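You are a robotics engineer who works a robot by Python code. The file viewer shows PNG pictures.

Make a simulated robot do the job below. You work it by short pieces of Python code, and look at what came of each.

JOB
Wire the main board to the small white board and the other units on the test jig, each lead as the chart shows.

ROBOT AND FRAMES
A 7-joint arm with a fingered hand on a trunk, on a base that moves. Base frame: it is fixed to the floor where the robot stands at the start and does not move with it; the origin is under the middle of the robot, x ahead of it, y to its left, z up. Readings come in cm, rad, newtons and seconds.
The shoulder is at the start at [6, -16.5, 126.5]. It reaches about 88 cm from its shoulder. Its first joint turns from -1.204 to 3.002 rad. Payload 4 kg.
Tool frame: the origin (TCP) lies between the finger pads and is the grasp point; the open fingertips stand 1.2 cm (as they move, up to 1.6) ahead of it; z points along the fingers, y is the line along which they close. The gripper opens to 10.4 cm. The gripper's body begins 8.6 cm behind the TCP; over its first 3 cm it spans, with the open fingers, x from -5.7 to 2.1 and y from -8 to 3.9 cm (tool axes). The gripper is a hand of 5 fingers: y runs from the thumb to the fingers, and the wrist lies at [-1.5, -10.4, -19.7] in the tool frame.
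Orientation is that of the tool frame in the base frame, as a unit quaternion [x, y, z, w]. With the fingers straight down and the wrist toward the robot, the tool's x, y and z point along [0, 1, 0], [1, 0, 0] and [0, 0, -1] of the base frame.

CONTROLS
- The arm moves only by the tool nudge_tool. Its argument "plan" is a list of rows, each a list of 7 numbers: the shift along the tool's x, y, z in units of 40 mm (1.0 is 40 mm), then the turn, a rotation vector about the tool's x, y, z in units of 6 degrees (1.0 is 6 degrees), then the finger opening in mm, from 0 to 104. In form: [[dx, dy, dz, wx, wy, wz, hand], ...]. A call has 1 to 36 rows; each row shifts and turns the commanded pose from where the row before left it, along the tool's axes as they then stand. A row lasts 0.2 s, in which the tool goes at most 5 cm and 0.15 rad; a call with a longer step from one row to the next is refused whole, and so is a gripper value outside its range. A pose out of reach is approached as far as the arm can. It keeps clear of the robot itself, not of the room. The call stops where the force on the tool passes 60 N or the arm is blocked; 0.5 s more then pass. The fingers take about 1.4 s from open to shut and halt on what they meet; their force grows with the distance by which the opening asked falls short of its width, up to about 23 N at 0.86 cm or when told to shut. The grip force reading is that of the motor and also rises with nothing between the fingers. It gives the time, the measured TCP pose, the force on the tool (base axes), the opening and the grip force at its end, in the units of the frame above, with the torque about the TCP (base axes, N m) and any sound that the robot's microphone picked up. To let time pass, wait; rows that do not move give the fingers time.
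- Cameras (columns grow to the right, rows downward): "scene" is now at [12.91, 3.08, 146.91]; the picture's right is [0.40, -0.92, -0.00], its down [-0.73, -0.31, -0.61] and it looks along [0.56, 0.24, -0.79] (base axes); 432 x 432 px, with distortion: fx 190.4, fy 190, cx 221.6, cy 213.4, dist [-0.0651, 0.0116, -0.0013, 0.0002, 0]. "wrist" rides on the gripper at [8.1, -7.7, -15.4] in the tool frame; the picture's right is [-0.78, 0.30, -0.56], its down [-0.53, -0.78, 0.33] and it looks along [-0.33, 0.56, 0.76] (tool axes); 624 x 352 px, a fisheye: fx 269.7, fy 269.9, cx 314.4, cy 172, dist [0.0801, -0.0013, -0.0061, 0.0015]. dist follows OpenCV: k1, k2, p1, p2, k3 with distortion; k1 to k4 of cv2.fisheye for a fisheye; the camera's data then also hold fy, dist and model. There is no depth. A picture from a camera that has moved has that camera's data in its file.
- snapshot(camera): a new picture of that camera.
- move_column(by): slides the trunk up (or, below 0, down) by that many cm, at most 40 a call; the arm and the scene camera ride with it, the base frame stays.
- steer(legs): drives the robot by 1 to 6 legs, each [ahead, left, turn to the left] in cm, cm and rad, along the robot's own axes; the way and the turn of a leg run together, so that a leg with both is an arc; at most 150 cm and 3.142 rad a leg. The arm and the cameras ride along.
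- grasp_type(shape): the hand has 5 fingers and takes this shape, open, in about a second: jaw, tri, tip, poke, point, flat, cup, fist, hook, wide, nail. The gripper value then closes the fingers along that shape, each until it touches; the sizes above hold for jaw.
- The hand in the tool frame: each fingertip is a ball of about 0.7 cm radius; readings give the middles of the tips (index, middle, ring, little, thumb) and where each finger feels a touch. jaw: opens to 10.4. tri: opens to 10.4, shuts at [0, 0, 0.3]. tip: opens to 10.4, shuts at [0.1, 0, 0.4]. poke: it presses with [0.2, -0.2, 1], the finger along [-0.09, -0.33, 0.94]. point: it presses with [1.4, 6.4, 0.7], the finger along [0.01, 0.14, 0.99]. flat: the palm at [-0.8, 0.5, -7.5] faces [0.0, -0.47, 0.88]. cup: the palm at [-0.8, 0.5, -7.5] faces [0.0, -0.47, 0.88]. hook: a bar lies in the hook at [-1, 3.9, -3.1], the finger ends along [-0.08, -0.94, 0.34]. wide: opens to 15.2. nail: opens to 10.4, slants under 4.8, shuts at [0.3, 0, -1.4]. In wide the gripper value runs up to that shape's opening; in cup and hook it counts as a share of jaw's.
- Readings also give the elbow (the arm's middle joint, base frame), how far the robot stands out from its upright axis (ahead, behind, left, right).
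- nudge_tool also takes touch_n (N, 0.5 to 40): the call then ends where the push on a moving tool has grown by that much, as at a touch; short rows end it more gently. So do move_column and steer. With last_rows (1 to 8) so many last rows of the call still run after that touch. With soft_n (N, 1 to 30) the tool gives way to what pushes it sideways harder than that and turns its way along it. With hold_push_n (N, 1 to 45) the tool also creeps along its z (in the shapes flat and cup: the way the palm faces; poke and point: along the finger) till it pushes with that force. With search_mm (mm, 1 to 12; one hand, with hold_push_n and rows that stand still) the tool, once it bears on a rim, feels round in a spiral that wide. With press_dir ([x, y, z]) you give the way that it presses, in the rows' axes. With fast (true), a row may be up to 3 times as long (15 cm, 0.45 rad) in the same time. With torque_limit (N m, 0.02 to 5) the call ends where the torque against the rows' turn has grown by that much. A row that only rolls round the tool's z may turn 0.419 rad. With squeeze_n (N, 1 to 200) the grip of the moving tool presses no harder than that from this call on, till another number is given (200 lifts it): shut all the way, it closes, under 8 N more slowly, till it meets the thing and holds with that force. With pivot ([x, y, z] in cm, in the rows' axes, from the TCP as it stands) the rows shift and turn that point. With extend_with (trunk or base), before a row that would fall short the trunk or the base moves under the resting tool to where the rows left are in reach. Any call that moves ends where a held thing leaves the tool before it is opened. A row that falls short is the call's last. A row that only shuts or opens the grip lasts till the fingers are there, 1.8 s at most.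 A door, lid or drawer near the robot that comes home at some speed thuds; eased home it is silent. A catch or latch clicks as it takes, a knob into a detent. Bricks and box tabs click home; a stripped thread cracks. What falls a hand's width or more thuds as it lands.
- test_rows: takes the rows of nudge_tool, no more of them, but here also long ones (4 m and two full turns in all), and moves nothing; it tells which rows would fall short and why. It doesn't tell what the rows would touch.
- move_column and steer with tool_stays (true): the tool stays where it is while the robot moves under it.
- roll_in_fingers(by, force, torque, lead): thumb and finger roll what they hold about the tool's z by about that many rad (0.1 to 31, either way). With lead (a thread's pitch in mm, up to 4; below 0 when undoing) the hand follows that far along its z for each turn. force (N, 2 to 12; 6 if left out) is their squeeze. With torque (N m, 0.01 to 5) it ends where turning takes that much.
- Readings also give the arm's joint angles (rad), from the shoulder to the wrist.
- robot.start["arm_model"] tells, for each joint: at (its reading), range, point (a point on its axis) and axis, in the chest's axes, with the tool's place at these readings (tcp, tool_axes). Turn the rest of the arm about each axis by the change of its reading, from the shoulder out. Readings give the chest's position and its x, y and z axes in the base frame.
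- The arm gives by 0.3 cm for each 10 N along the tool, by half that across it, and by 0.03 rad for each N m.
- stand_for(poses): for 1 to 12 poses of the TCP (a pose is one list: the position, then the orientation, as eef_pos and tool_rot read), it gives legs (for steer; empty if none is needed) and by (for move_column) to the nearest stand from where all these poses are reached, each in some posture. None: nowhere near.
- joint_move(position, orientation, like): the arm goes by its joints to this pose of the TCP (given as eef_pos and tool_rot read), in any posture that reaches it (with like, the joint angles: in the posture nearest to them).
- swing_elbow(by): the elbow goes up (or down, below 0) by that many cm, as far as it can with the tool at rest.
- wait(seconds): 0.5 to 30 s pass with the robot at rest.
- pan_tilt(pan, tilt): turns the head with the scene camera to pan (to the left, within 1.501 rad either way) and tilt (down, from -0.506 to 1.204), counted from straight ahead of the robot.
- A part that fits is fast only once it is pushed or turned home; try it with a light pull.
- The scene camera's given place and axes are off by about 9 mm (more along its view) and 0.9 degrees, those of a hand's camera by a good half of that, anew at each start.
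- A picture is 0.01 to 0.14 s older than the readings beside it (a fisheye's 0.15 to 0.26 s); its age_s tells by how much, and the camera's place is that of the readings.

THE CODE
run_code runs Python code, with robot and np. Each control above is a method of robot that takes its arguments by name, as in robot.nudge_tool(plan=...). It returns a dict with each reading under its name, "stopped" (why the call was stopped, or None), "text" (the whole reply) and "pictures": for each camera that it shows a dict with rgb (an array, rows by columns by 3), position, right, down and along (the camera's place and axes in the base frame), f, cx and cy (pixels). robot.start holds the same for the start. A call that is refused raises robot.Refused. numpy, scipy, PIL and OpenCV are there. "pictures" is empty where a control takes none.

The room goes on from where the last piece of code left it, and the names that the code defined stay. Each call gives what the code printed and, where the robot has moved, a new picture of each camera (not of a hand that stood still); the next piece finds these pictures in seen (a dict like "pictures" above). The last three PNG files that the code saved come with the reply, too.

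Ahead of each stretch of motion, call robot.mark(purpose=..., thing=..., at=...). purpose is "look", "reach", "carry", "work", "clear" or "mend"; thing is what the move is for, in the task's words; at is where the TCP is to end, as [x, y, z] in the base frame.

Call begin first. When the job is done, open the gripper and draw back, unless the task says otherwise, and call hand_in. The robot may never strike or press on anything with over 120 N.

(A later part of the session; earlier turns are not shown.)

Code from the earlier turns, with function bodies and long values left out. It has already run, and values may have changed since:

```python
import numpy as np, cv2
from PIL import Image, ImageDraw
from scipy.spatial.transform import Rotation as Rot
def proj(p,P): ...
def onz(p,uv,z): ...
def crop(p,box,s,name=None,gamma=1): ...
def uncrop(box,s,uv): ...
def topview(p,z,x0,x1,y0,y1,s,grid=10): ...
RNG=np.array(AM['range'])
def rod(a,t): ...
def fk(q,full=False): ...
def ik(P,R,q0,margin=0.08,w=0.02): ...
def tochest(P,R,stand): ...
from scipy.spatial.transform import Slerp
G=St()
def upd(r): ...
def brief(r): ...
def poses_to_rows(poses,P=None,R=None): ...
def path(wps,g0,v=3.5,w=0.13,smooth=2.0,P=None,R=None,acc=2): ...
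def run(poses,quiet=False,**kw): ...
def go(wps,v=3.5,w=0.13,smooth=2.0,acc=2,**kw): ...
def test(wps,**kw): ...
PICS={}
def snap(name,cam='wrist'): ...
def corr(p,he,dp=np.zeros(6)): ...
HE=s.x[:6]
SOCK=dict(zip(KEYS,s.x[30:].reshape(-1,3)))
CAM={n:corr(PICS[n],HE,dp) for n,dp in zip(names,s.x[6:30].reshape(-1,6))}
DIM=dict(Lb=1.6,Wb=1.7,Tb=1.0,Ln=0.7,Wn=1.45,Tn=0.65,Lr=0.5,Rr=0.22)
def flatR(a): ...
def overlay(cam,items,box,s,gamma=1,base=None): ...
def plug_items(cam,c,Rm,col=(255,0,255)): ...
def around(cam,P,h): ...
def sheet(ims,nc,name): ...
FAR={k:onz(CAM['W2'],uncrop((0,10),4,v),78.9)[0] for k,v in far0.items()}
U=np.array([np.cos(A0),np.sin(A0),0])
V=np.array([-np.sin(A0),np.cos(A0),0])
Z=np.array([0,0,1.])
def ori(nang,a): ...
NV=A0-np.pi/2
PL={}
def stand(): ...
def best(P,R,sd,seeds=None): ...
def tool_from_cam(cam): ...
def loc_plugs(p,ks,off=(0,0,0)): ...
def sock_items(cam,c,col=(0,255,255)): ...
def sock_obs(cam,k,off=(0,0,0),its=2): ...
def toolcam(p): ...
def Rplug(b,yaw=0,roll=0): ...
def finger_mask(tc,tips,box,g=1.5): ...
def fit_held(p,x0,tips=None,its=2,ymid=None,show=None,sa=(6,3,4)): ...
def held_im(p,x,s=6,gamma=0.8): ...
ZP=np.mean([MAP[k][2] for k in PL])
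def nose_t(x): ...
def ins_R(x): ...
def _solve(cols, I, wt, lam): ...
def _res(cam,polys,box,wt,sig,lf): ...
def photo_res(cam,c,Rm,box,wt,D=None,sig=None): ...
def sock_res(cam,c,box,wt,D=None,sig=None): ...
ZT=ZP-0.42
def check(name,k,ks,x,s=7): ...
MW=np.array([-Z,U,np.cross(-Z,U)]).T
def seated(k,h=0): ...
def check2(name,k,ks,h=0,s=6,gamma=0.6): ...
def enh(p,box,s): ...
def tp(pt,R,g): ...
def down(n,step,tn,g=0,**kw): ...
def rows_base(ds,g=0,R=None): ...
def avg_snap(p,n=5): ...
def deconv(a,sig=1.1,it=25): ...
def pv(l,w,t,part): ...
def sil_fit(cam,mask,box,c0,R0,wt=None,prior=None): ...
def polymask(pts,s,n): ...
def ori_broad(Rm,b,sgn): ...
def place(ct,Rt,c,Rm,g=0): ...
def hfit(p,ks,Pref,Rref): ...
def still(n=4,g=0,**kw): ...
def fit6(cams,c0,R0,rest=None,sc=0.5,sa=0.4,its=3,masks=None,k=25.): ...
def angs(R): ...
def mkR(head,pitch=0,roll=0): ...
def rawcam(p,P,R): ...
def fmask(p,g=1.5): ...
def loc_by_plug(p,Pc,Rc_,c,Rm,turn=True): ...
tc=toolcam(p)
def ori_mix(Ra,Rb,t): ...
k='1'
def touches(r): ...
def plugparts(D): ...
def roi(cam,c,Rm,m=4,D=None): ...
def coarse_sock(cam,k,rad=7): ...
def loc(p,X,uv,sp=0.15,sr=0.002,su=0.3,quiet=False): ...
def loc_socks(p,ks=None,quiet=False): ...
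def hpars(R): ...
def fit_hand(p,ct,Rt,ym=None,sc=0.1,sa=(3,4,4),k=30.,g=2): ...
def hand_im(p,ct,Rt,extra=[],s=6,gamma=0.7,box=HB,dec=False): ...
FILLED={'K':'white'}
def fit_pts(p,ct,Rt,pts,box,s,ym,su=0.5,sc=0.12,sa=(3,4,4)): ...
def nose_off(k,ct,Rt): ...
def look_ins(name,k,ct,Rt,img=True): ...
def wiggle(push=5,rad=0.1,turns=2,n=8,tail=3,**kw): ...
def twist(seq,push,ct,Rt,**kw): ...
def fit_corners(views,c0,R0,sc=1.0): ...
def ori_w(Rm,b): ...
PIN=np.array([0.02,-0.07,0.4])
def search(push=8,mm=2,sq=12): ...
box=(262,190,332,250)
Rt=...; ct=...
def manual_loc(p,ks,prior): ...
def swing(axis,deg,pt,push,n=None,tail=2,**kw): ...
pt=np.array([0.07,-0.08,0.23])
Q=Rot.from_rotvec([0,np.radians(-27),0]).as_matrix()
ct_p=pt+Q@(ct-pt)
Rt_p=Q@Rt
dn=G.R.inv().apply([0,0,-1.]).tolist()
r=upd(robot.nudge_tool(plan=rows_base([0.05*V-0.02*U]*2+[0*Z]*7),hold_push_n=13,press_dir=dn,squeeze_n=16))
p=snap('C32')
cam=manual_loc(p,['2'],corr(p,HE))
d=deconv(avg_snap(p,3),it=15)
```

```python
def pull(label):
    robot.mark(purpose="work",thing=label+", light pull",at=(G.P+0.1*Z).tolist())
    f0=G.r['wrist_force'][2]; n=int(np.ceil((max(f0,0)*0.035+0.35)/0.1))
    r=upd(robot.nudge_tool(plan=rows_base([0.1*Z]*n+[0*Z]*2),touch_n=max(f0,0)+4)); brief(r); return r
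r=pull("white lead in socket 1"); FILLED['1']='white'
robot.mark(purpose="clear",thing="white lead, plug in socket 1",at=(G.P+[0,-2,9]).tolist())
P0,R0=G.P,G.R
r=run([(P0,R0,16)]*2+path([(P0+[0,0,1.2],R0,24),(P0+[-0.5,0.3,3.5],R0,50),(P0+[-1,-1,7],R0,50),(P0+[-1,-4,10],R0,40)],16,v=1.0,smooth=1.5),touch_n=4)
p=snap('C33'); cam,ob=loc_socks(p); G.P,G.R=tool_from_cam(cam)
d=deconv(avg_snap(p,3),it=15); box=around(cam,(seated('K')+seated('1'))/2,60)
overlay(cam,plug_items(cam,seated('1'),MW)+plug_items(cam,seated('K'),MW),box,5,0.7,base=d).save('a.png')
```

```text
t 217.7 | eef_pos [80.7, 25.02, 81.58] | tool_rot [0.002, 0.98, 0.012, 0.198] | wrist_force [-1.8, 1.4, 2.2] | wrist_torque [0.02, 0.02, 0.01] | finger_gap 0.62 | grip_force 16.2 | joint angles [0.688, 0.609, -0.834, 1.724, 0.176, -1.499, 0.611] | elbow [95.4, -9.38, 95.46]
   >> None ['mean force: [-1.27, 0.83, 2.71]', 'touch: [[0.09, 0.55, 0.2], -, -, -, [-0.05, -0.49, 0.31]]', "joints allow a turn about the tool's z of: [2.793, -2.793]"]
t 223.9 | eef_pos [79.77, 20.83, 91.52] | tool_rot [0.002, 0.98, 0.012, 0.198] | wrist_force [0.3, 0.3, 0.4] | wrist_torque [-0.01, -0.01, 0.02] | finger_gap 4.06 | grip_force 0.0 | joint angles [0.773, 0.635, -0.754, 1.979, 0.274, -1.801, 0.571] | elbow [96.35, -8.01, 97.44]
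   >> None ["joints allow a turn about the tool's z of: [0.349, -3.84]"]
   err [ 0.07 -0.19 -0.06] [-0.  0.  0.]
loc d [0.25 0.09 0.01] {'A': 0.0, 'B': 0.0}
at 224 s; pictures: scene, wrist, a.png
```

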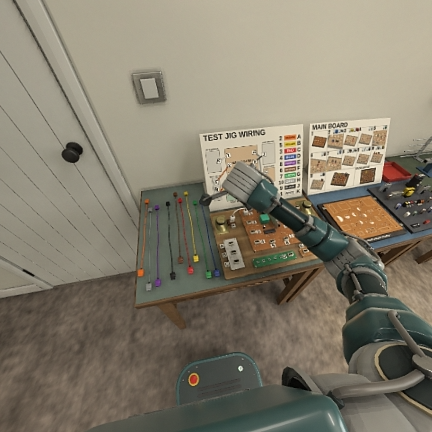

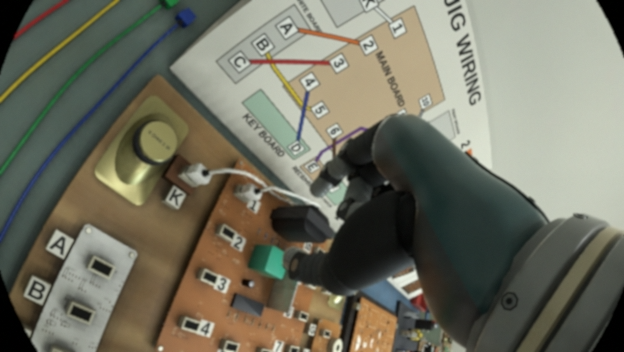

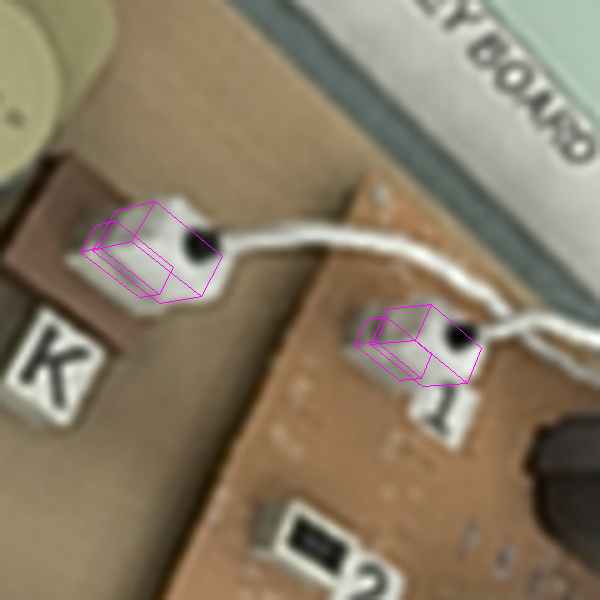

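```python
lib10=r'''
def RM(x=None,y=None,z=None):
    if x is None: x=np.cross(y,z)
    if y is None: y=np.cross(z,x)
    if z is None: z=np.cross(x,y)
    return Rot.from_matrix(np.array([x,y,z],float).T)
def OI(b):
    """tool y=+V; b>0: hand leans right (little finger down, lead on the camera side)"""
    b=np.radians(b); return RM(y=V,z=-np.sin(b)*U-np.cos(b)*Z)
def hand_caps(gap):
    yt=gap/20+0.8
    C=[((0.05,yt,0.4),(0.25,yt+0.9,-1.2),0.75),((0.25,yt+0.9,-1.2),(0.6,yt*0.55+2.3,-3.4),0.85),((0.6,yt*0.55+2.3,-3.4),(1.2,2.9,-7.2),1.1),
       ((0,-yt,0.35),(0,-yt-1.2,-1.6),0.92),((0,-yt-1.2,-1.6),(0.2,-3.0-yt*0.25,-4.5),1.1),((0.2,-3.0-yt*0.25,-4.8),(0.3,-3.4,-9),1.7)]
    for x,p,d,t in [(-0.9,(3.2,-3.2),(0.6,-2.9),(-0.46,-4.65)),(-2.7,(2.4,-3.6),(-0.1,-3.7),(-0.7,-5.5)),(-4.4,(1.6,-4.7),(-0.3,-4.8),(-0.85,-6.2))]:
        C+=[((x-0.2,2.7,-7.4),(x,)+p,0.9),((x,)+p,(x+0.2,)+d,0.8),((x+0.2,)+d,(x+0.4,)+t,0.72)]
    for x in (0.8,-1.6,-4.2): C.append(((x,2.0,-8.0),(x*0.7-0.4,-4.5,-12),1.65))
    C+=[((-1.5,-7.6,-16.0),(-1.5,-10.4,-19.7),5.3),((8.4,-8.1,-16),(8.4,-8.1,-16),2.5),((8.4,-8.1,-16),(2,-8.5,-17),0.9)]
    return C
def hand_balls(gap):
    out=[]
    for a,b,r in hand_caps(gap):
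        n=max(1,int(np.ceil(np.linalg.norm(np.subtract(a,b))/(0.6*r))))
        out+=[list(np.array(a)+(np.array(b)-np.array(a))*i/n)+[r] for i in range(n+1)]
    return np.array(out)
def uv_(P): P=np.array(P,float); return np.stack([P@U,P@V,P[...,2]],-1)
def xy_(q): return q[0]*U+q[1]*V+q[2]*Z
'''
open('lib10.py','w').write(lib10); exec(lib10)
p=PICS['C27']; tc=toolcam(p); im=crop(p,(240,80,624,352),2.5,gamma=0.7); dr=ImageDraw.Draw(im)
for x,y,z,r_ in hand_balls(24)[:-12]:
    c_=np.array([x,y,z]); v=c_-tc['position']; dd=np.linalg.norm(v)
    if dd<r_*1.3: continue
    e1=np.cross(v,[1,0,0]); e1/=np.linalg.norm(e1); e2=np.cross(v/dd,e1); th=np.linspace(0,2*np.pi,16)[:,None]
    q=(proj(tc,c_+r_*(np.cos(th)*e1+np.sin(th)*e2))-[240,80])*2.5; dr.line([tuple(a) for a in q],fill=(255,255,0))
im.save('a.png')
sd=stand(); print(sd)
OS=RM(y=-Z,z=-U)
seeds=[G.q,np.array([0.5,1.0,-0.8,1.5,0,-1,0.]),np.array([0.5,0.8,-0.8,1.5,1,-1,1.5]),np.array([0.5,0.8,-0.8,1.5,1.5,-1,-1.]),np.array([0.5,0.8,-0.8,1.5,-1,1,2.5]),np.array([0.5,0.8,-0.8,1.5,2,-1,1.5])]
for x in [44,55,66]:
    for nm,P,R in [('edge90',(x,6,79),ori(NV,0)),('edge90out',(x,-3,79),ori(NV,0)),('edge-90',(x,6,79),ori(NV+np.pi,0)),('side',(x,-3.5,78),OS),('piv',(x,2,80),OI(48)),('ins',(x,2,80),OI(15))]:
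        e,q,el=best(P,R,sd,seeds); print(x,nm,round(e,2),q,el.round())
# bench edge
for n,b,s_,pts in [('A1',(0,0),3.5,[(0,945),(160,1035),(340,1130)]),('A2',(0,0),3.5,[(300,930),(800,1180)])]: print(n,uv_(onz(CAM[n],uncrop(b,s_,pts),ZT)))
print(uv_(onz(CAM['B1'],[(216,151),(165,243),(120,330),(330,170)],ZT)))
```

```text
(61.47, -35.0, np.float64(1.5826969550734384), 116.57)
44 edge90 0.0 [ 1.01  0.29 -1.43  1.67  1.23 -0.97 -0.33] [85. -1. 99.]
44 edge90out 0.0 [ 0.75  0.29 -1.31  1.94  0.93 -1.16 -0.17] [86. -6. 93.]
44 edge-90 12.51 [ 0.26 -0.32 -0.8   1.42 -0.56 -1.93  2.13] [ 66. -20.  86.]
44 side 0.0 [ 0.26  0.47 -1.02  1.96  1.02 -0.9   2.44] [ 92. -20.  87.]
44 piv 0.0 [ 0.02  0.23 -0.82  2.08  0.1  -0.91  1.17] [ 84. -27.  83.]
44 ins 0.0 [ 0.84  0.21 -1.54  2.03  0.19 -1.59  1.72] [82. -4. 94.]
55 edge90 0.0 [ 0.89  0.58 -1.28  1.85  1.3  -1.03 -0.51] [94. -6. 99.]
55 edge90out 0.0 [ 0.59  0.59 -1.11  2.13  1.03 -1.19 -0.37] [ 95. -12.  93.]
55 edge-90 8.67 [ 0.04 -0.32 -0.59  1.72 -0.92 -1.93  1.76] [ 66. -26.  85.]
55 side 0.0 [ 0.19  0.78 -0.91  2.05  1.32 -0.83  2.2 ] [101. -23.  92.]
55 piv 0.0 [-0.26  0.23 -0.37  2.21  0.5  -0.95  0.65] [ 85. -36.  84.]
55 ins 0.0 [ 0.54  0.52 -1.25  2.26  0.11 -1.51  1.44] [ 93. -13.  91.]
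66 edge90 0.0 [ 0.73  0.83 -1.07  1.92  1.45 -1.09 -0.77] [101. -12.  99.]
66 edge90out 0.0 [ 0.62  0.97 -1.13  2.21  1.29 -0.99 -0.59] [105. -16. 100.]
66 edge-90 4.51 [ 0.01 -0.32 -0.38  1.89 -1.03 -1.93  1.48] [ 66. -27.  85.]
66 side 0.0 [ 0.24  1.12 -0.99  2.02  1.81 -0.69  1.78] [108. -24. 101.]
66 piv 0.0 [-0.3   0.69 -0.26  2.23  0.85 -0.7   0.71] [ 99. -35.  91.]
66 ins 0.0 [ 0.38  0.89 -1.04  2.39  0.23 -1.27  1.34] [103. -19.  96.]
A1 [[65.76 -4.29 78.1 ]
 [71.2  -3.71 78.1 ]
 [76.94 -3.42 78.1 ]]
A2 [[ 97.07  -4.02  78.1 ]
 [113.28  -4.07  78.1 ]]
[[40.61 -3.95 78.1 ]
 [53.31 -3.64 78.1 ]
 [63.19 -3.9  78.1 ]
 [40.29 10.54 78.1 ]]
at 224 s; pictures: a.png
```

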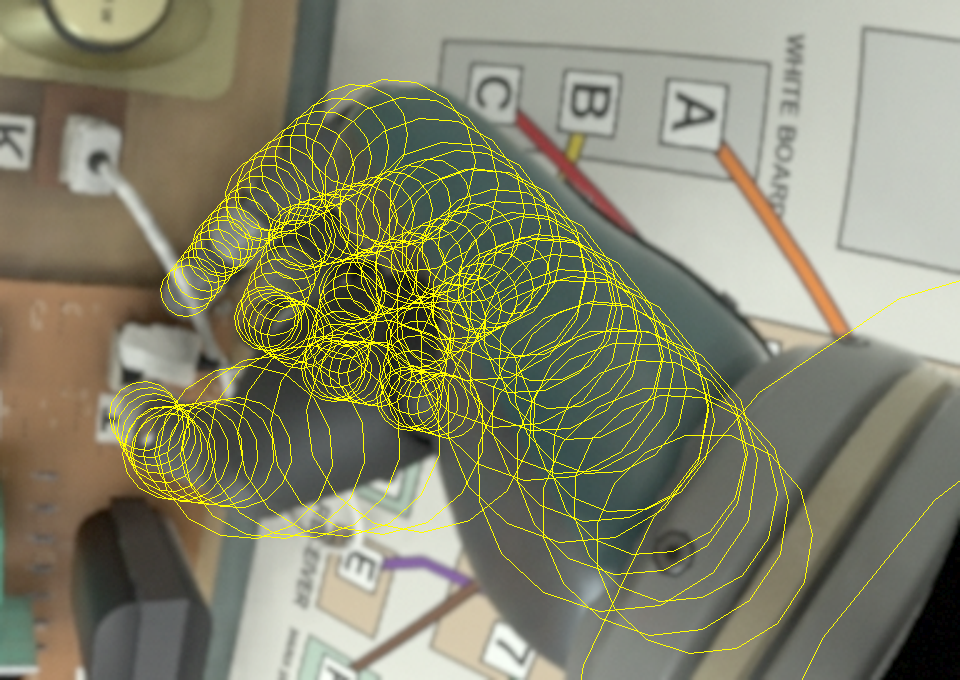

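```python
import inspect
print(DIM,PIN,HE,MW)
print({k:(v[0].round(2),round(float(np.degrees(v[1])),1)) for k,v in PL.items()})
print(FAR)
s=snap('s0','scene'); w=snap('w0')
crop(s,(0,0,432,432),2.5,'a.png'); crop(w,(0,0,624,352),2,'b.png')
print(G.r['text'])
```

```text
{'Lb': 1.36, 'Wb': 1.59, 'Tb': 0.84, 'Ln': 0.71, 'Wn': 1.4, 'Tn': 0.58, 'Lr': 0.5, 'Rr': 0.2} [ 0.02 -0.07  0.4 ] [ 0.27  0.14  0.37 -0.    0.   -0.  ] [[-0.    1.    0.05]
 [-0.    0.05 -1.  ]
 [-1.    0.    0.  ]]
{'orange': (array([41.65,  8.01, 78.52]), -90.7), 'grey': (array([44.62,  2.76, 78.51]), -86.1), 'purple': (array([47.37,  3.72, 78.52]), -87.8), 'white': (array([49.01, 12.03, 78.53]), -88.7), 'black': (array([52.08,  5.18, 78.54]), -85.4), 'brown': (array([54.8 , 10.54, 78.51]), -85.9), 'red': (array([57.86,  6.22, 78.51]), -86.8), 'yellow': (array([60.05, 10.14, 78.53]), -87.9), 'green': (array([63.54,  3.63, 78.53]), -85.9), 'blue': (array([66.22,  3.79, 78.52]), -87.8)}
{'orange': array([41.38, 40.64, 78.9 ]), 'grey': array([43.  , 35.51, 78.9 ]), 'purple': array([45.82, 36.32, 78.9 ]), 'white': array([48.47, 44.6 , 78.9 ]), 'black': array([50.38, 37.6 , 78.9 ]), 'brown': array([53.61, 43.07, 78.9 ]), 'red': array([55.58, 38.79, 78.9 ]), 'yellow': array([58.42, 42.81, 78.9 ]), 'green': array([61.9, 36.3, 78.9]), 'blue': array([64.52, 36.42, 78.9 ])}
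t: 223.9
eef_pos: [79.77, 20.83, 91.52]
tool_rot: [0.002, 0.98, 0.012, 0.198]
wrist_force: [0.3, 0.3, 0.4]
wrist_torque: [-0.01, -0.01, 0.02]
finger_gap: 4.06
grip_force: 0.0
shape: tip
fingertips: [[0.02, 2.85, 0.42], [-0.86, -0.41, -4.7], [-2.5, -0.72, -5.53], [-3.76, -0.8, -6.16], [0.01, -2.84, 0.34]]
joint angles: [0.773, 0.635, -0.754, 1.979, 0.274, -1.801, 0.571]
elbow: [96.35, -8.01, 97.44]
joints allow a turn about the tool's z of: [0.349, -3.84]
trunk travel left (down, up): [-66.0, 25.0]
robot x, y, heading: [60.95, -35.53, 1.584]
stands out: [61.0, 24.0, 24.0, 43.6]
chest position: [61.47, -35.0, 116.57]
chest axes: [[-0.0119, 0.9999, -0.0024], [-0.9999, -0.0119, 0.0024], [0.0024, 0.0025, 1.0]]
head pan, tilt: [-0.199, 0.852]
at 224 s; pictures: a.png, b.png
```

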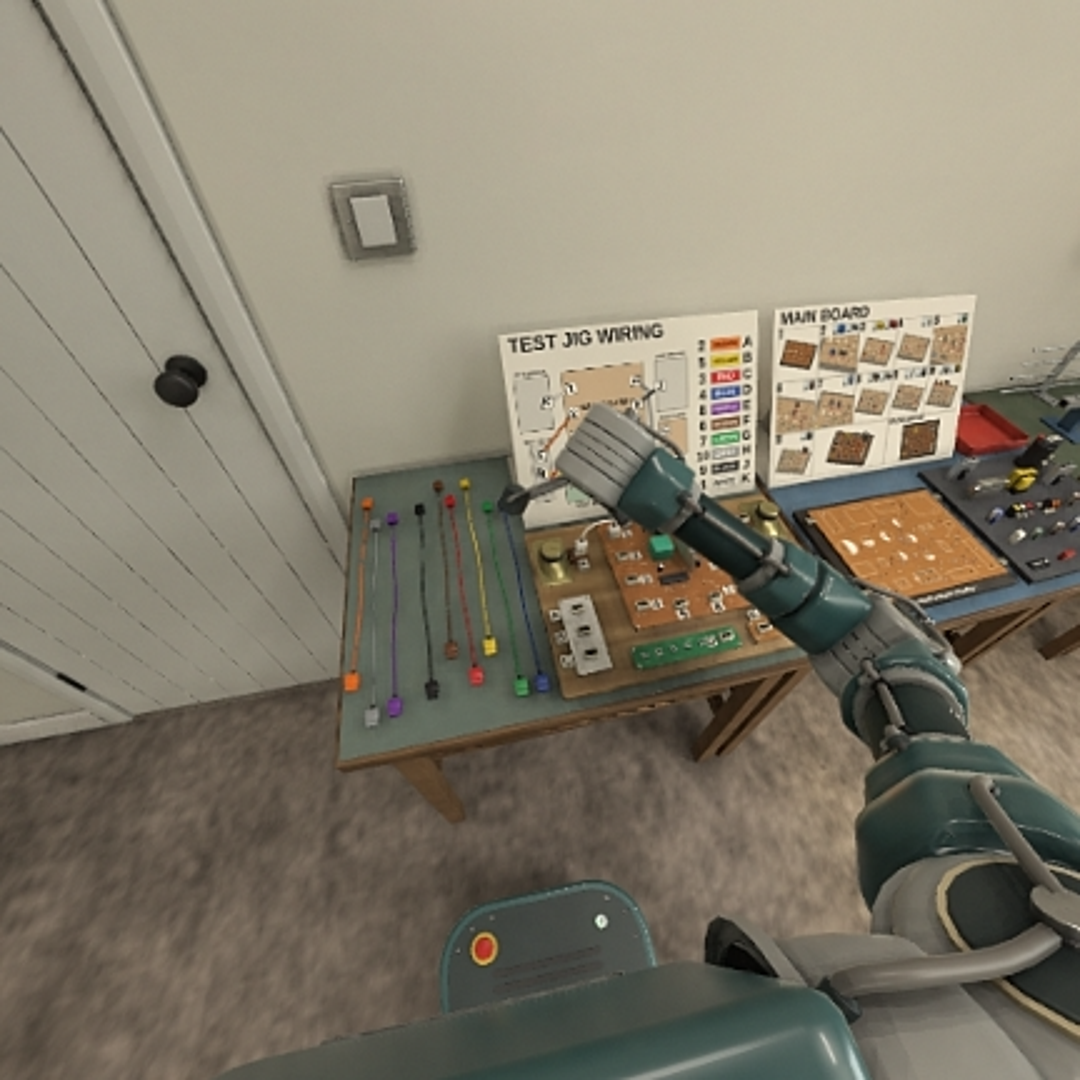

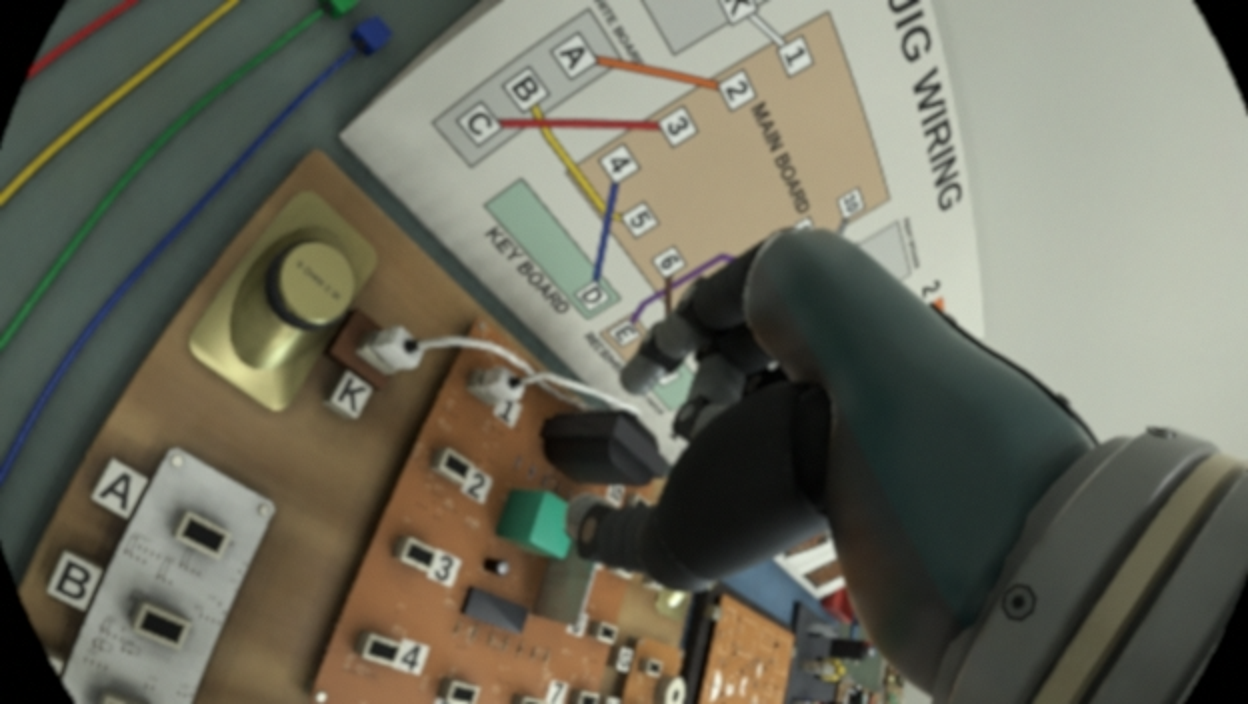

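```python
print(RNG.round(2)); print([(k,np.round(p['position'],0).tolist()) for k,p in PICS.items() if p['rgb'].shape[0]==432])
p=robot.start['pictures']['scene']; crop(p,(0,0,432,432),2.5,'a.png')
crop(PICS['s0'],(120,240,340,340),5,'b.png',gamma=0.8)
```

```text
[[-1.15  2.97]
 [-0.4   2.57]
 [-2.57  2.57]
 [ 0.03  2.51]
 [-2.86  2.86]
 [-2.01  2.01]
 [-3.    3.  ]]
[('SA1', [63.0, -21.0, 147.0]), ('S6', [63.0, -21.0, 137.0]), ('s0', [63.0, -21.0, 137.0])]
at 224 s; pictures: a.png, b.png
```

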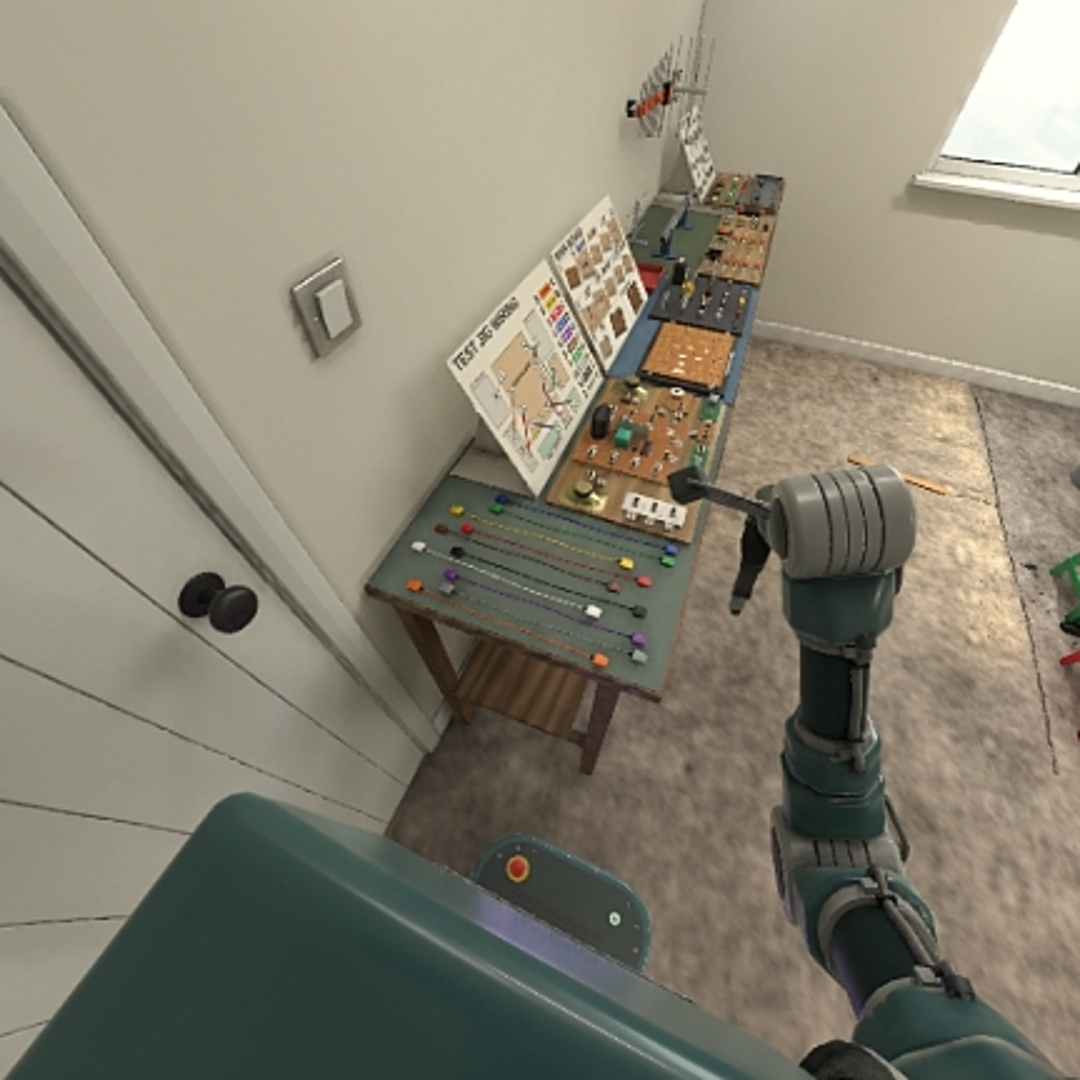

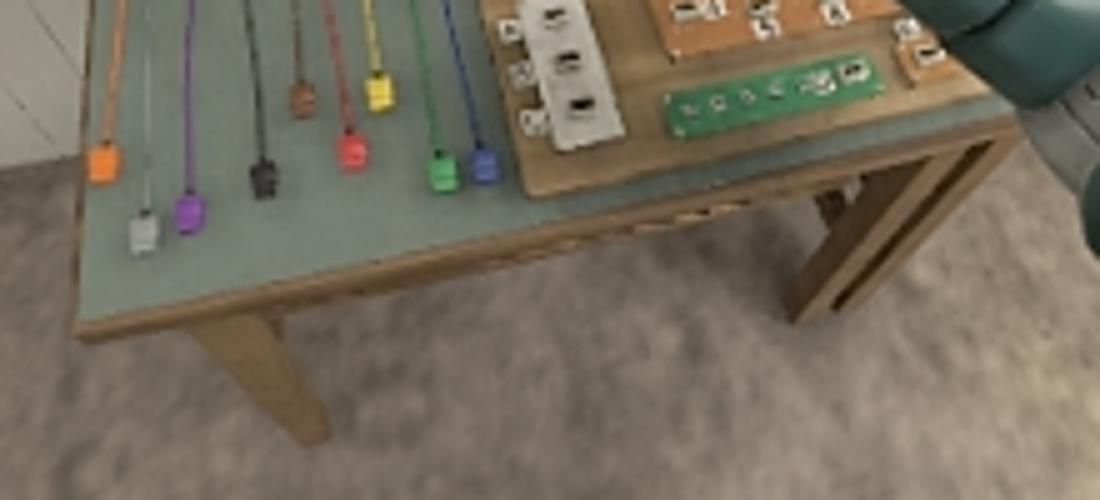

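```python
from scipy.optimize import minimize
VE=-3.9
def droop(s,Lg,m,L=32.5,n=40):
    # planar rod over a sharp edge at x=0 (x outward), table z=0; arc s beyond the edge
    ds=L/n; ke=(L-s)/ds
    def shape(th):
        x=np.r_[0,np.cumsum(np.cos(th))]*ds; z=np.r_[0,np.cumsum(-np.sin(th))]*ds
        k=np.arange(n+1); return x-np.interp(ke,k,x),z-np.interp(ke,k,z)
    wt=np.ones(n+1)*ds; wt[0]+=m; wt[-1]+=m
    def E(th):
        x,z=shape(th); return 0.5*Lg**3*np.sum(np.diff(th)**2)/ds+np.sum(wt*z)+200*np.sum(np.minimum(z[:int(ke)+1],0)**2)
    th=minimize(E,np.zeros(n),method='L-BFGS-B',options=dict(maxiter=3000,maxfun=200000)).x; x,z=shape(th)
    return x[-1],z[-1],np.degrees(th[-1]),np.degrees(th[int(ke)]),z.max()
BOX=[((40.4,111,VE,46,75.0,ZT),'slab'),((44,108,VE+3.5,42,67,75),'apron')]
def clear(P,R,gap,boxes=None,skip=0):
    B=hand_balls(gap); q=uv_(P+R.apply(B[:,:3])); out=(9,'',0)
    for b,nm in boxes or BOX:
        lo=np.array(b[0::2]); hi=np.array(b[1::2]); d=np.maximum(lo-q,q-hi); dd=np.linalg.norm(np.maximum(d,0),axis=1)+np.minimum(d.max(1),0)-B[:,3]
        i=dd.argmin()
        if dd[i]<out[0]: out=(round(float(dd[i]),2),nm,B[i,:3].round(1).tolist())
    return out
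def Rhang(th,gam=0):
    th=np.radians(th); l=-np.cos(th)*V-np.sin(th)*Z; t=-np.sin(th)*V+np.cos(th)*Z
    return rod(Z,-np.radians(gam))@np.array([l,np.cross(t,l),t]).T
def obroad(Rm,b):
    y=-Rm[:,2]; b=np.radians(b); z=np.cos(b)*Rm[:,0]-np.sin(b)*Rm[:,1]; return RM(y=y,z=z)
print(obroad(Rhang(90),20).as_quat(),OI(20).as_quat())
for Lg,m in [(4.5,5),(6,5),(6,15),(8,10)]:
    for s in [3,5,7,9,11,13]:
        x,z,th,te,zm=droop(s,Lg,m); o=[]
        for gam in (0,25):
            c=xy_([58,VE-x*np.cos(np.radians(gam)),ZT+z+0.2]); Rm=Rhang(th,gam)
            bs=[b for b in range(15,125,5) if clear(*tp(c,obroad(Rm,b),24)[:2],24)[0]>0.3]
            o.append(bs[0] if bs else None)
        print(Lg,m,s,'out %.1f z %.1f th %.0f edge %.0f lift %.1f'%(x,z,th,te,zm),'min b',o)
```

```text
[-0.02  0.98 -0.   -0.17] [-0.02  0.98 -0.   -0.17]
4.5 5 3 out 2.7 z -1.4 th 32 edge 18 lift 0.3 min b [105, 85]
4.5 5 5 out 3.1 z -3.8 th 60 edge 24 lift 0.5 min b [95, 80]
4.5 5 7 out 3.0 z -6.2 th 75 edge 36 lift 0.7 min b [85, 70]
4.5 5 9 out 2.6 z -8.4 th 83 edge 30 lift 0.7 min b [75, 55]
4.5 5 11 out 2.4 z -10.5 th 87 edge 40 lift 0.8 min b [60, 45]
4.5 5 13 out 2.1 z -12.6 th 89 edge 49 lift 0.8 min b [40, 30]
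6 5 3 out 2.9 z -0.7 th 15 edge 9 lift 0.1 min b [95, 70]
6 5 5 out 4.3 z -2.6 th 37 edge 15 lift 0.4 min b [90, 65]
6 5 7 out 4.7 z -5.1 th 57 edge 27 lift 0.6 min b [80, 55]
6 5 9 out 4.5 z -7.6 th 70 edge 26 lift 0.8 min b [70, 45]
6 5 11 out 4.2 z -9.9 th 78 edge 34 lift 0.9 min b [55, 40]
6 5 13 out 3.7 z -12.1 th 84 edge 42 lift 1.0 min b [35, 25]
6 15 3 out 2.5 z -1.7 th 40 edge 26 lift 0.6 min b [110, None]
6 15 5 out 2.9 z -4.0 th 63 edge 31 lift 0.9 min b [100, 80]
6 15 7 out 2.8 z -6.3 th 76 edge 40 lift 1.1 min b [85, 70]
6 15 9 out 2.7 z -8.4 th 83 edge 36 lift 1.1 min b [75, 55]
6 15 11 out 2.5 z -10.5 th 86 edge 43 lift 1.2 min b [60, 45]
6 15 13 out 2.4 z -12.5 th 88 edge 50 lift 1.2 min b [40, 30]
8 10 3 out 2.9 z -0.6 th 13 edge 8 lift 0.2 min b [95, 70]
8 10 5 out 4.5 z -2.2 th 31 edge 15 lift 0.5 min b [85, 60]
8 10 7 out 5.2 z -4.6 th 49 edge 25 lift 0.8 min b [80, 55]
8 10 9 out 5.4 z -7.1 th 62 edge 26 lift 1.0 min b [70, 40]
8 10 11 out 5.3 z -9.4 th 72 edge 33 lift 1.1 min b [55, 35]
8 10 13 out 5.0 z -11.7 th 78 edge 40 lift 1.3 min b [35, 20]
at 224 s; pictures: none, as the robot has not moved
```

```python
im=topview(PICS['S6'],80.3,64,114,-4,34,24,5); im.save('a.png')
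print({k:uv_(SOCK[k]).round(1).tolist() for k in SOCK})
c,h=PL['red']; R1=ori(h,35)
hov=tp(c+np.array([0,2.5,3.0]),R1,24); gr=tp(c+0.45*Z,R1,24)
def hang_pose(u,s_out,dz,th): return xy_([u,VE-s_out,ZP+dz]),Rhang(th)
cu=uv_(c)[0]; ch,Rh=hang_pose(cu,3.8,-2.2,35)
rel=tp(ch+0.45*Rh[:,2],ori(NV,0),24); print('rel clear',clear(*rel))
up=tp(ch+4*Z-2*V+2*U,ori(NV,0),36)
for b in (80,90,100): print(b,clear(*tp(ch,obroad(Rh,b),24)))
Rs=obroad(Rh,95); side=tp(ch+4*U-0.5*V,Rs,30)
print(np.degrees((ori(NV,0).inv()*Rs).magnitude()))
piv=tp(xy_([54,VE+2,ZT+1.6]),OI(48),0); print(clear(piv[0],piv[1],8))
W=[hov,gr,rel,up,side,tp(ch,Rs,24),tp(ch+5*Z,OI(60),0),piv,tp(xy_([55,VE+2,ZT+1.6]),OI(20),0)]
print(test(W))
for w_ in W: 
    e,q,el=best(w_[0],w_[1],stand()); print(round(e,2),q,el)
```

```text
{'1': [82.2, 21.1, 81.2], '2': [82.2, 16.6, 81.2], '3': [82.2, 12.0, 81.2], '4': [82.2, 7.5, 81.1], '5': [87.5, 6.5, 81.2], '6': [92.8, 6.5, 81.1], '7': [97.9, 7.5, 81.2], '8': [97.9, 12.1, 81.2], '9': [97.8, 16.6, 81.1], '10': [97.8, 21.1, 81.2], 'A': [73.2, 9.0, 81.1], 'B': [73.2, 5.5, 81.2], 'C': [73.2, 2.0, 81.1], 'D': [91.5, 0.3, 81.2], 'E': [97.3, 0.3, 81.1], 'F': [105.1, 0.7, 81.2], 'G': [104.9, 10.8, 81.2], 'H': [104.9, 7.1, 81.2], 'J': [103.9, 19.6, 81.2], 'K': [76.2, 19.1, 81.2]}
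rel clear (2.01, 'slab', [-2.7, 2.4, -3.6])
80 (-1.04, 'slab', [1.2, 2.9, -7.2])
90 (0.11, 'slab', [1.2, 2.9, -7.2])
100 (1.35, 'slab', [0.6, 3.4, -3.4])
158.90941882100088
(0.7, 'slab', [0.0, -1.2, 0.4])
every row is in reach
fingertips at the last pose, as now bent (base frame): [[54.8, 3.4, 79.8], [57.5, 0.4, 84.3], [59.3, 0.2, 84.5], [60.7, 0.1, 84.8], [55.1, -2.2, 79.9]]
0.0 [ 1.05  0.42 -1.29  1.26  1.97 -1.42 -0.71] [ 89.38  -1.03 101.18]
0.0 [ 0.97  0.44 -1.28  1.33  1.92 -1.38 -0.7 ] [90.26 -2.52 99.34]
0.0 [ 0.47  0.69 -1.07  2.19  1.02 -1.15 -0.44] [ 98.01 -15.54  92.82]
0.0 [ 0.49  0.78 -1.03  2.33  1.07 -1.18 -0.38] [100.34 -15.88  94.81]
0.0 [-0.26  0.94 -0.69  2.05  1.59 -0.28  1.22] [104.42 -32.73  95.78]
0.0 [-0.46  0.5  -0.33  2.06  1.24 -0.7   1.28] [ 93.64 -40.4   88.71]
0.0 [-0.43  0.66 -0.44  2.31  0.67 -0.47  0.87] [ 98.16 -38.56  91.07]
0.0 [-0.14  0.47 -0.6   2.23  0.35 -0.82  1.02] [ 92.33 -31.61  85.94]
0.0 [ 0.45  0.57 -1.2   2.31  0.08 -1.42  1.45] [ 94.33 -15.22  90.29]
at 224 s; pictures: scene, wrist, a.png
```

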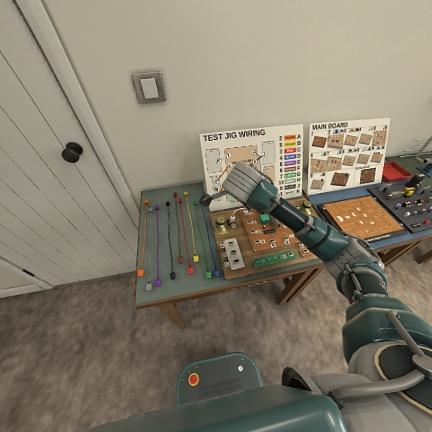

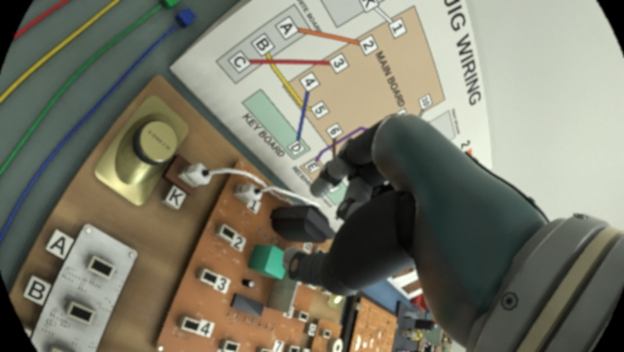

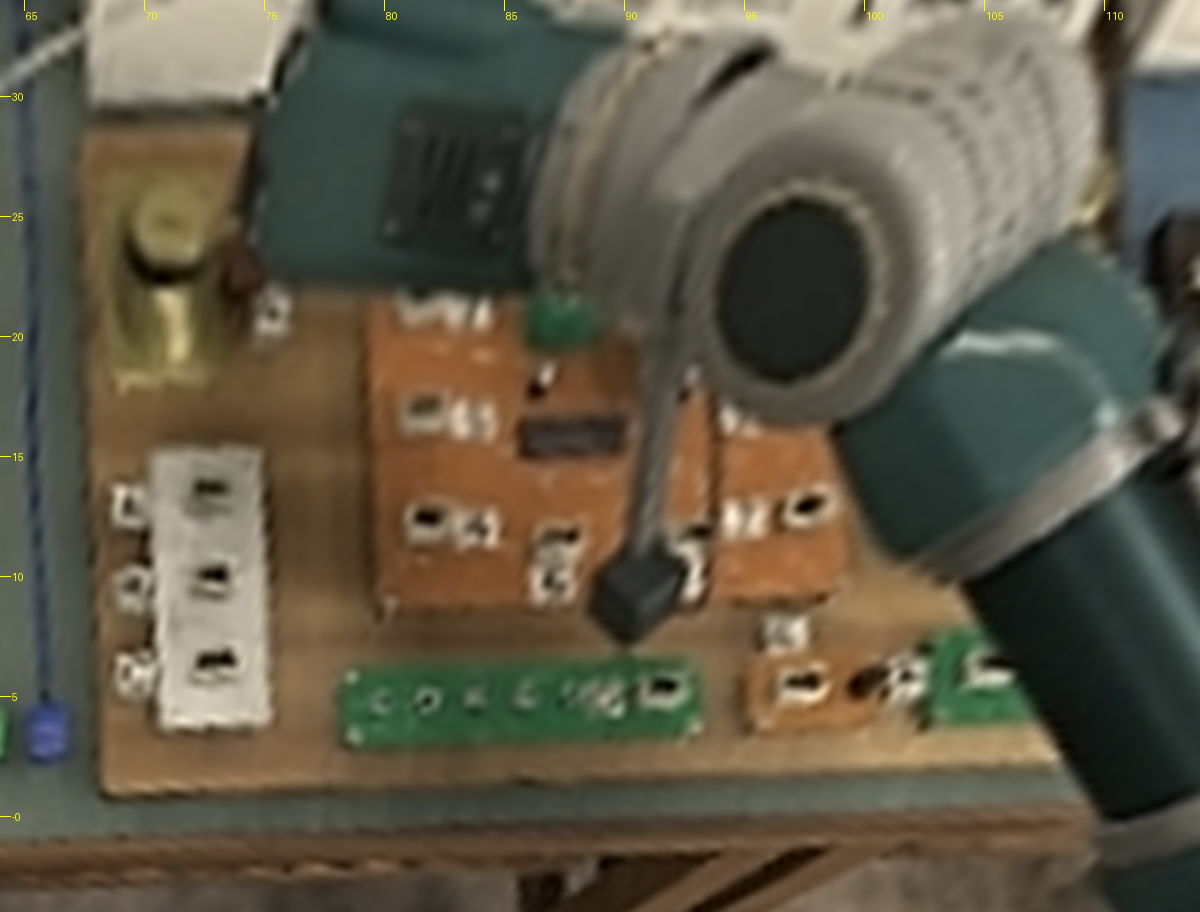

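```python
src='''
VE=-3.9
BOX0=[((40.4,190,VE,46,75.0,ZT),'slab'),((44,190,VE+3.5,42,67,75),'apron'),((68.2,111,-2.2,25.5,78,79.2),'plate'),
 ((70.8,75.6,0,11.4,79,80.3),'whiteb'),((80,100,4.2,24,79,80.3),'main'),((78.4,93.4,-1.6,2.2,79,80.3),'keyb'),((79,88.8,-0.5,1.3,79,81.2),'keys'),
 ((95.2,101,-1.6,2,79,80.3),'recv'),((99,101,-0.7,1.2,79,81.5),'recv2'),((102.4,110.5,-1.4,3,79,80.3),'mains'),((106.8,110.3,-1,2.4,79,82.5),'switch'),
 ((102.4,110.5,4.8,13,79,80.3),'tube'),((107.4,110.4,7.2,10.4,79,82.5),'cyl'),((69.8,73.8,16.5,21.5,79,82.2),'spk1'),((105.5,110,16.5,22,79,82.2),'spk2'),
 ((86.5,89.5,14.8,17.5,79,83),'cube'),((87,91.7,19.7,23.5,79,86.5),'fly'),((90.8,92.2,11.4,18.4,79,83.7),'sink'),((92.4,94,16.4,18,79,83.2),'cap'),((111.5,150,-1,25,78,81.5),'neigh')]
BOX0+=[((69,190,26.3+0.66*dz,46,78.7,78.7+dz+2),'chart') for dz in range(0,25,2)]
def world():
    B=list(BOX0)
    for k in SOCK:
        q=uv_(SOCK[k]); B.append(((q[0]-.95,q[0]+.95,q[1]-.6,q[1]+.6,80,83.0 if k in FILLED else 81.15),'S'+k))
    return B
def clear(P,R,gap,boxes=None,skip=(),tips=True):
    B=hand_balls(gap)
    if not tips: B=B[B[:,2]<-1.0]
    q=uv_(P+R.apply(B[:,:3])); out=(9,'',0)
    for b,nm in boxes or world():
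        if nm in skip: continue
        lo=np.array(b[0::2]); hi=np.array(b[1::2]); d=np.maximum(lo-q,q-hi); dd=np.linalg.norm(np.maximum(d,0),axis=1)+np.minimum(d.max(1),0)-B[:,3]
        i=dd.argmin()
        if dd[i]<out[0]: out=(round(float(dd[i]),2),nm,B[i,:3].round(1).tolist())
    return out
def armclear(q,sd):
    pts=fk(q,True)[2]; W=(rod(Z,sd[2])@pts.T).T+np.array([sd[0],sd[1],sd[3]]); f=np.linspace(0,1,7)[:,None]
    X=uv_(W[3]*(1-f)+W[5]*f); rad=np.linspace(7,5.3,7); out=(99,'')
    for b,nm in world():
        d=np.maximum(np.array(b[0::2])-X,X-np.array(b[1::2])); dd=(np.linalg.norm(np.maximum(d,0),axis=1)-rad).min()
        if dd<out[0]: out=(round(float(dd),1),nm)
    return out,W[3]
def chk(wps,P=None,R=None,g=None,gap=None,q=None,verbose=False,**kw):
    ps=path(wps,G.g if g is None else g,P=P,R=R,**kw); sd=stand(); q=G.q if q is None else q; cl=[]; ac=[]; es=[]; mg=[]
    for p,r,g_ in ps:
        cl.append(clear(p,r,gap or max(g_,8))); q,e=ik(*tochest(p,r.as_matrix(),sd),q,margin=0.05); es.append(e); a,el=armclear(q,sd); ac.append(a); mg.append(np.min(np.minimum(q-RNG[:,0],RNG[:,1]-q)))
        if verbose: print(p.round(1),cl[-1],a,q,round(e,2))
    i=int(np.argmin([c[0] for c in cl]))
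    print('rows',len(ps),'clear',[c[0] for c in cl],'min',cl[i],'arm',min(ac),'ik',round(max(es),2),'margin',round(min(mg),2),'q',q)
    return q
def Rhang(th,gam=0):
    th=np.radians(th); l=-np.cos(th)*V-np.sin(th)*Z; t=-np.sin(th)*V+np.cos(th)*Z
    return rod(Z,-np.radians(gam))@np.array([l,np.cross(t,l),t]).T
def obroad(Rm,b):
    y=-Rm[:,2]; b=np.radians(b); z=np.cos(b)*Rm[:,0]-np.sin(b)*Rm[:,1]; return RM(y=y,z=z)
'''
open('lib11.py','w').write(src); exec(src)
c,h=PL['red']; R1=ori(h,35)
hov=tp(c+np.array([0,2.0,2.6]),R1,24)
mid=(np.array([63,10,89.]),Slerp([0,1],Rot.concatenate([G.R,R1]))(0.8),26)
chk([mid,hov]); print(test([mid,hov]))
robot.mark(purpose="reach",thing="red lead, near plug",at=tp(c+0.45*Z,R1,24)[0].tolist())
r=go([mid,hov])
p=snap('r1'); cam,ob=loc_plugs(p,['red','black','yellow','brown','green','purple']); CAM['r1']=cam
print('tool by cam',tool_from_cam(cam)[0]-G.P,{k:(proj(cam,PL[k][0])[0]-ob[k]).round(1) for k in ob})
it=sum([plug_items(cam,PL[k][0],flatR(PL[k][1])) for k in ob],[]); overlay(cam,it,(150,60,450,330),4).save('a.png')
```

```text
rows 17 clear [7.17, 7.34, 6.74, 6.53, 6.6, 6.8, 6.84, 7.1, 7.78, 8.1, 8.42, 8.86, 8.61, 7.09, 4.68, 2.77, 2.12] min (2.12, 'slab', [0.0, -2.0, 0.4]) arm (6.3, 'keys') ik 0.0 margin 0.23 q [ 0.73  0.24 -0.7   1.28  1.49 -1.77 -0.66]
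every row is in reach
fingertips at the last pose, as now bent (base frame): [[54.9, 8.0, 81.2], [57.9, 11.8, 84.8], [58.1, 13.6, 84.5], [58.1, 15.0, 84.4], [60.6, 8.3, 81.3]]
t 227.7 | eef_pos [57.7, 8.35, 81.63] | tool_rot [0.691, -0.655, 0.223, 0.21] | wrist_force [-0.6, -0.5, -0.1] | wrist_torque [-0.01, 0.02, -0.01] | finger_gap 2.27 | grip_force 0.1 | joint angles [0.74, 0.25, -0.73, 1.293, 1.511, -1.761, -0.632] | elbow [84.48, -5.33, 92.79]
   >> None ["joints allow a turn about the tool's z of: [3.491, -0.873]"]
   err [-0.07 -0.11  0.21] [-0.66 -0.15 -0.07]
loc n 6 d [0.16 0.01 0.09] [-0.02 -0.05 -0.05]
tool by cam [ 0.1  -0.07  0.  ] {'red': array([0.6, 0. ]), 'black': array([-1. , -0.4]), 'yellow': array([0.1, 1.1]), 'brown': array([7.9, 6.8]), 'green': array([-0.2, -1.2]), 'purple': array([0. , 0.3])}
at 228 s; pictures: scene, wrist, a.png
```

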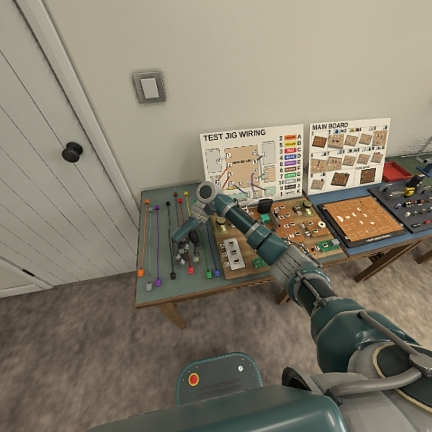

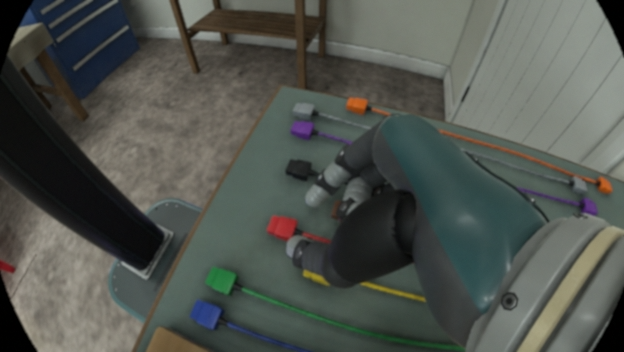

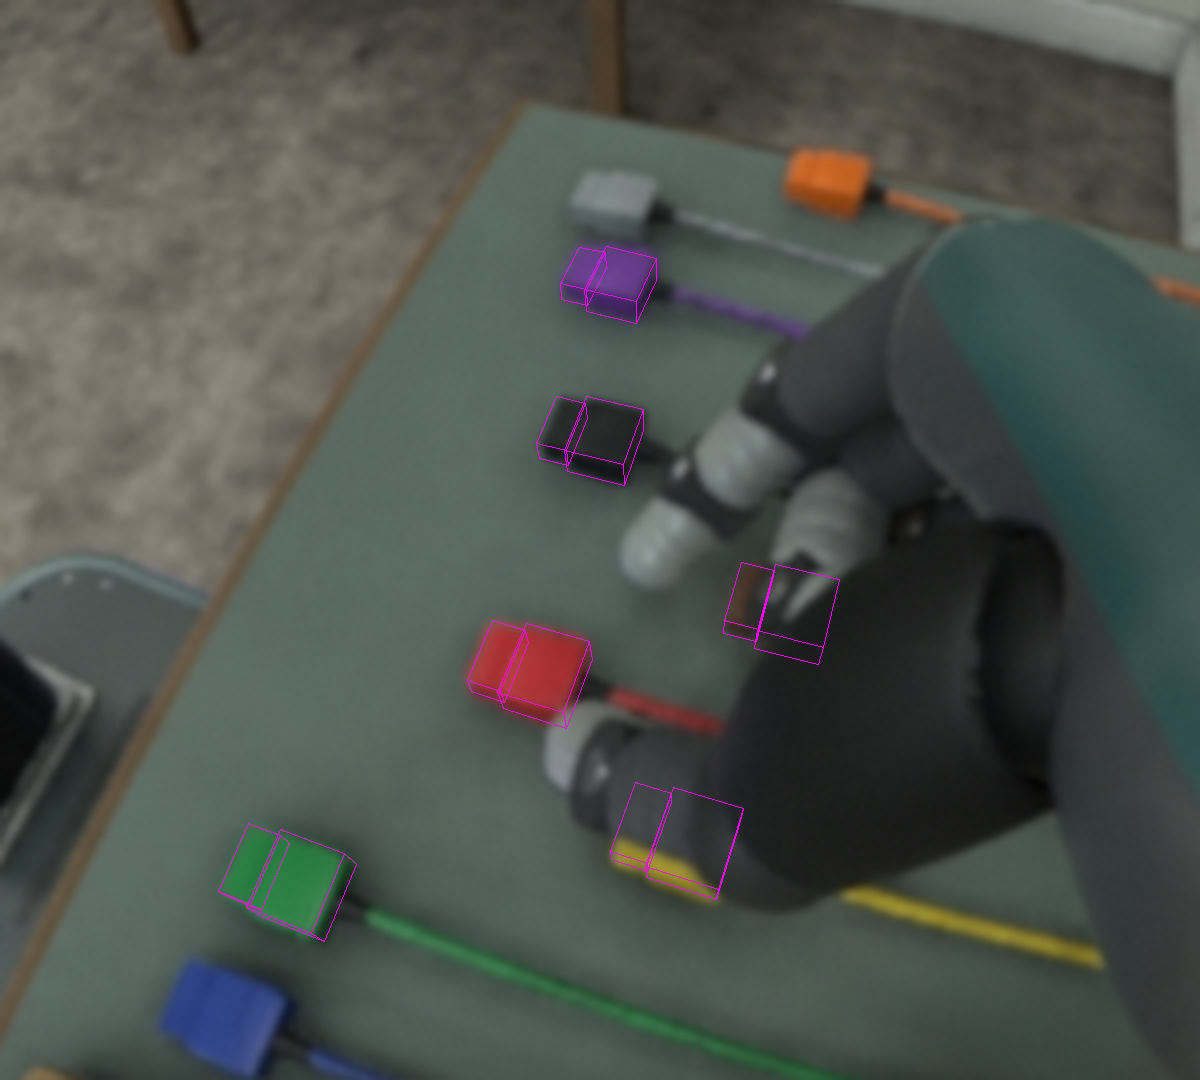

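```python
box=(150,60,450,330)
print('edge',uv_(onz(cam,uncrop(box,4,[(520,103),(385,355),(215,605),(100,815),(0,995)]),ZT)))
G.P,G.R=tool_from_cam(cam)
g1=tp(c+0.75*Z,R1,22)
r=go([tp(c+np.array([0,0.5,1.4]),R1,22),g1],v=1.5,quiet=True)
r=down(6,0.1,2.0,g=22)
dn=G.R.inv().apply([0,0,-1.]).tolist()
r=upd(robot.nudge_tool(plan=[[0,0,0,0,0,0,0]]*2,hold_push_n=2,press_dir=dn,squeeze_n=6)); G.g=0; brief(r); print(r['fingertips'])
print('pin',G.P+G.R.apply(PIN)-c)
```

```text
edge [[40.54 -4.25 78.1 ]
 [51.16 -3.57 78.1 ]
 [58.79 -4.15 78.1 ]
 [63.95 -4.18 78.1 ]
 [68.08 -4.38 78.1 ]]
t 230.4 | eef_pos [57.65, 6.67, 79.3] | tool_rot [0.695, -0.654, 0.217, 0.204] | wrist_force [0.4, -1.0, 1.8] | wrist_torque [0.02, -0.04, 0.01] | finger_gap 2.16 | grip_force 0.0 | joint angles [0.681, 0.269, -0.744, 1.344, 1.485, -1.724, -0.653] | elbow [84.86, -6.88, 91.59]
   >> stopped in row 5: the force on the tool changed by as much as was asked; the commanded pose now lies on the row's line, as far along as the tool got ['touch: [-, -, -, -, [-0.47, -2.17, 1.27]]', "joints allow a turn about the tool's z of: [3.84, -1.047]", "stopped in row 5: the force on the tool changed by as much as was asked; the commanded pose now lies on the row's line, as far along as the tool got"]
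[[0.17, 1.77, 0.4], [-0.9, -0.42, -4.72], [-2.5, -0.72, -5.53], [-3.57, -0.82, -6.25], [-0.11, -2.04, 0.28]]
t 231.9 | eef_pos [57.66, 6.65, 79.25] | tool_rot [0.695, -0.654, 0.216, 0.205] | wrist_force [-0.3, -0.1, 1.0] | wrist_torque [-0.01, 0.01, 0.03] | finger_gap 1.31 | grip_force 2.5 | joint angles [0.679, 0.271, -0.742, 1.346, 1.487, -1.723, -0.654] | elbow [85.23, -7.11, 91.59]
   >> None ['mean force: [-0.09, 0.26, 0.65]', 'touch: [[0.02, 0.75, 0.39], -, -, -, [-0.1, -0.99, 0.51]]', "joints allow a turn about the tool's z of: [3.84, -1.047]"]
[[0.09, 1.22, 0.46], [-0.84, -0.4, -5.32], [-2.54, -0.71, -6.09], [-3.53, -0.8, -6.67], [0.07, -1.53, 0.31]]
pin [-0.11  0.19  0.42]
at 232 s; pictures: scene, wrist
```

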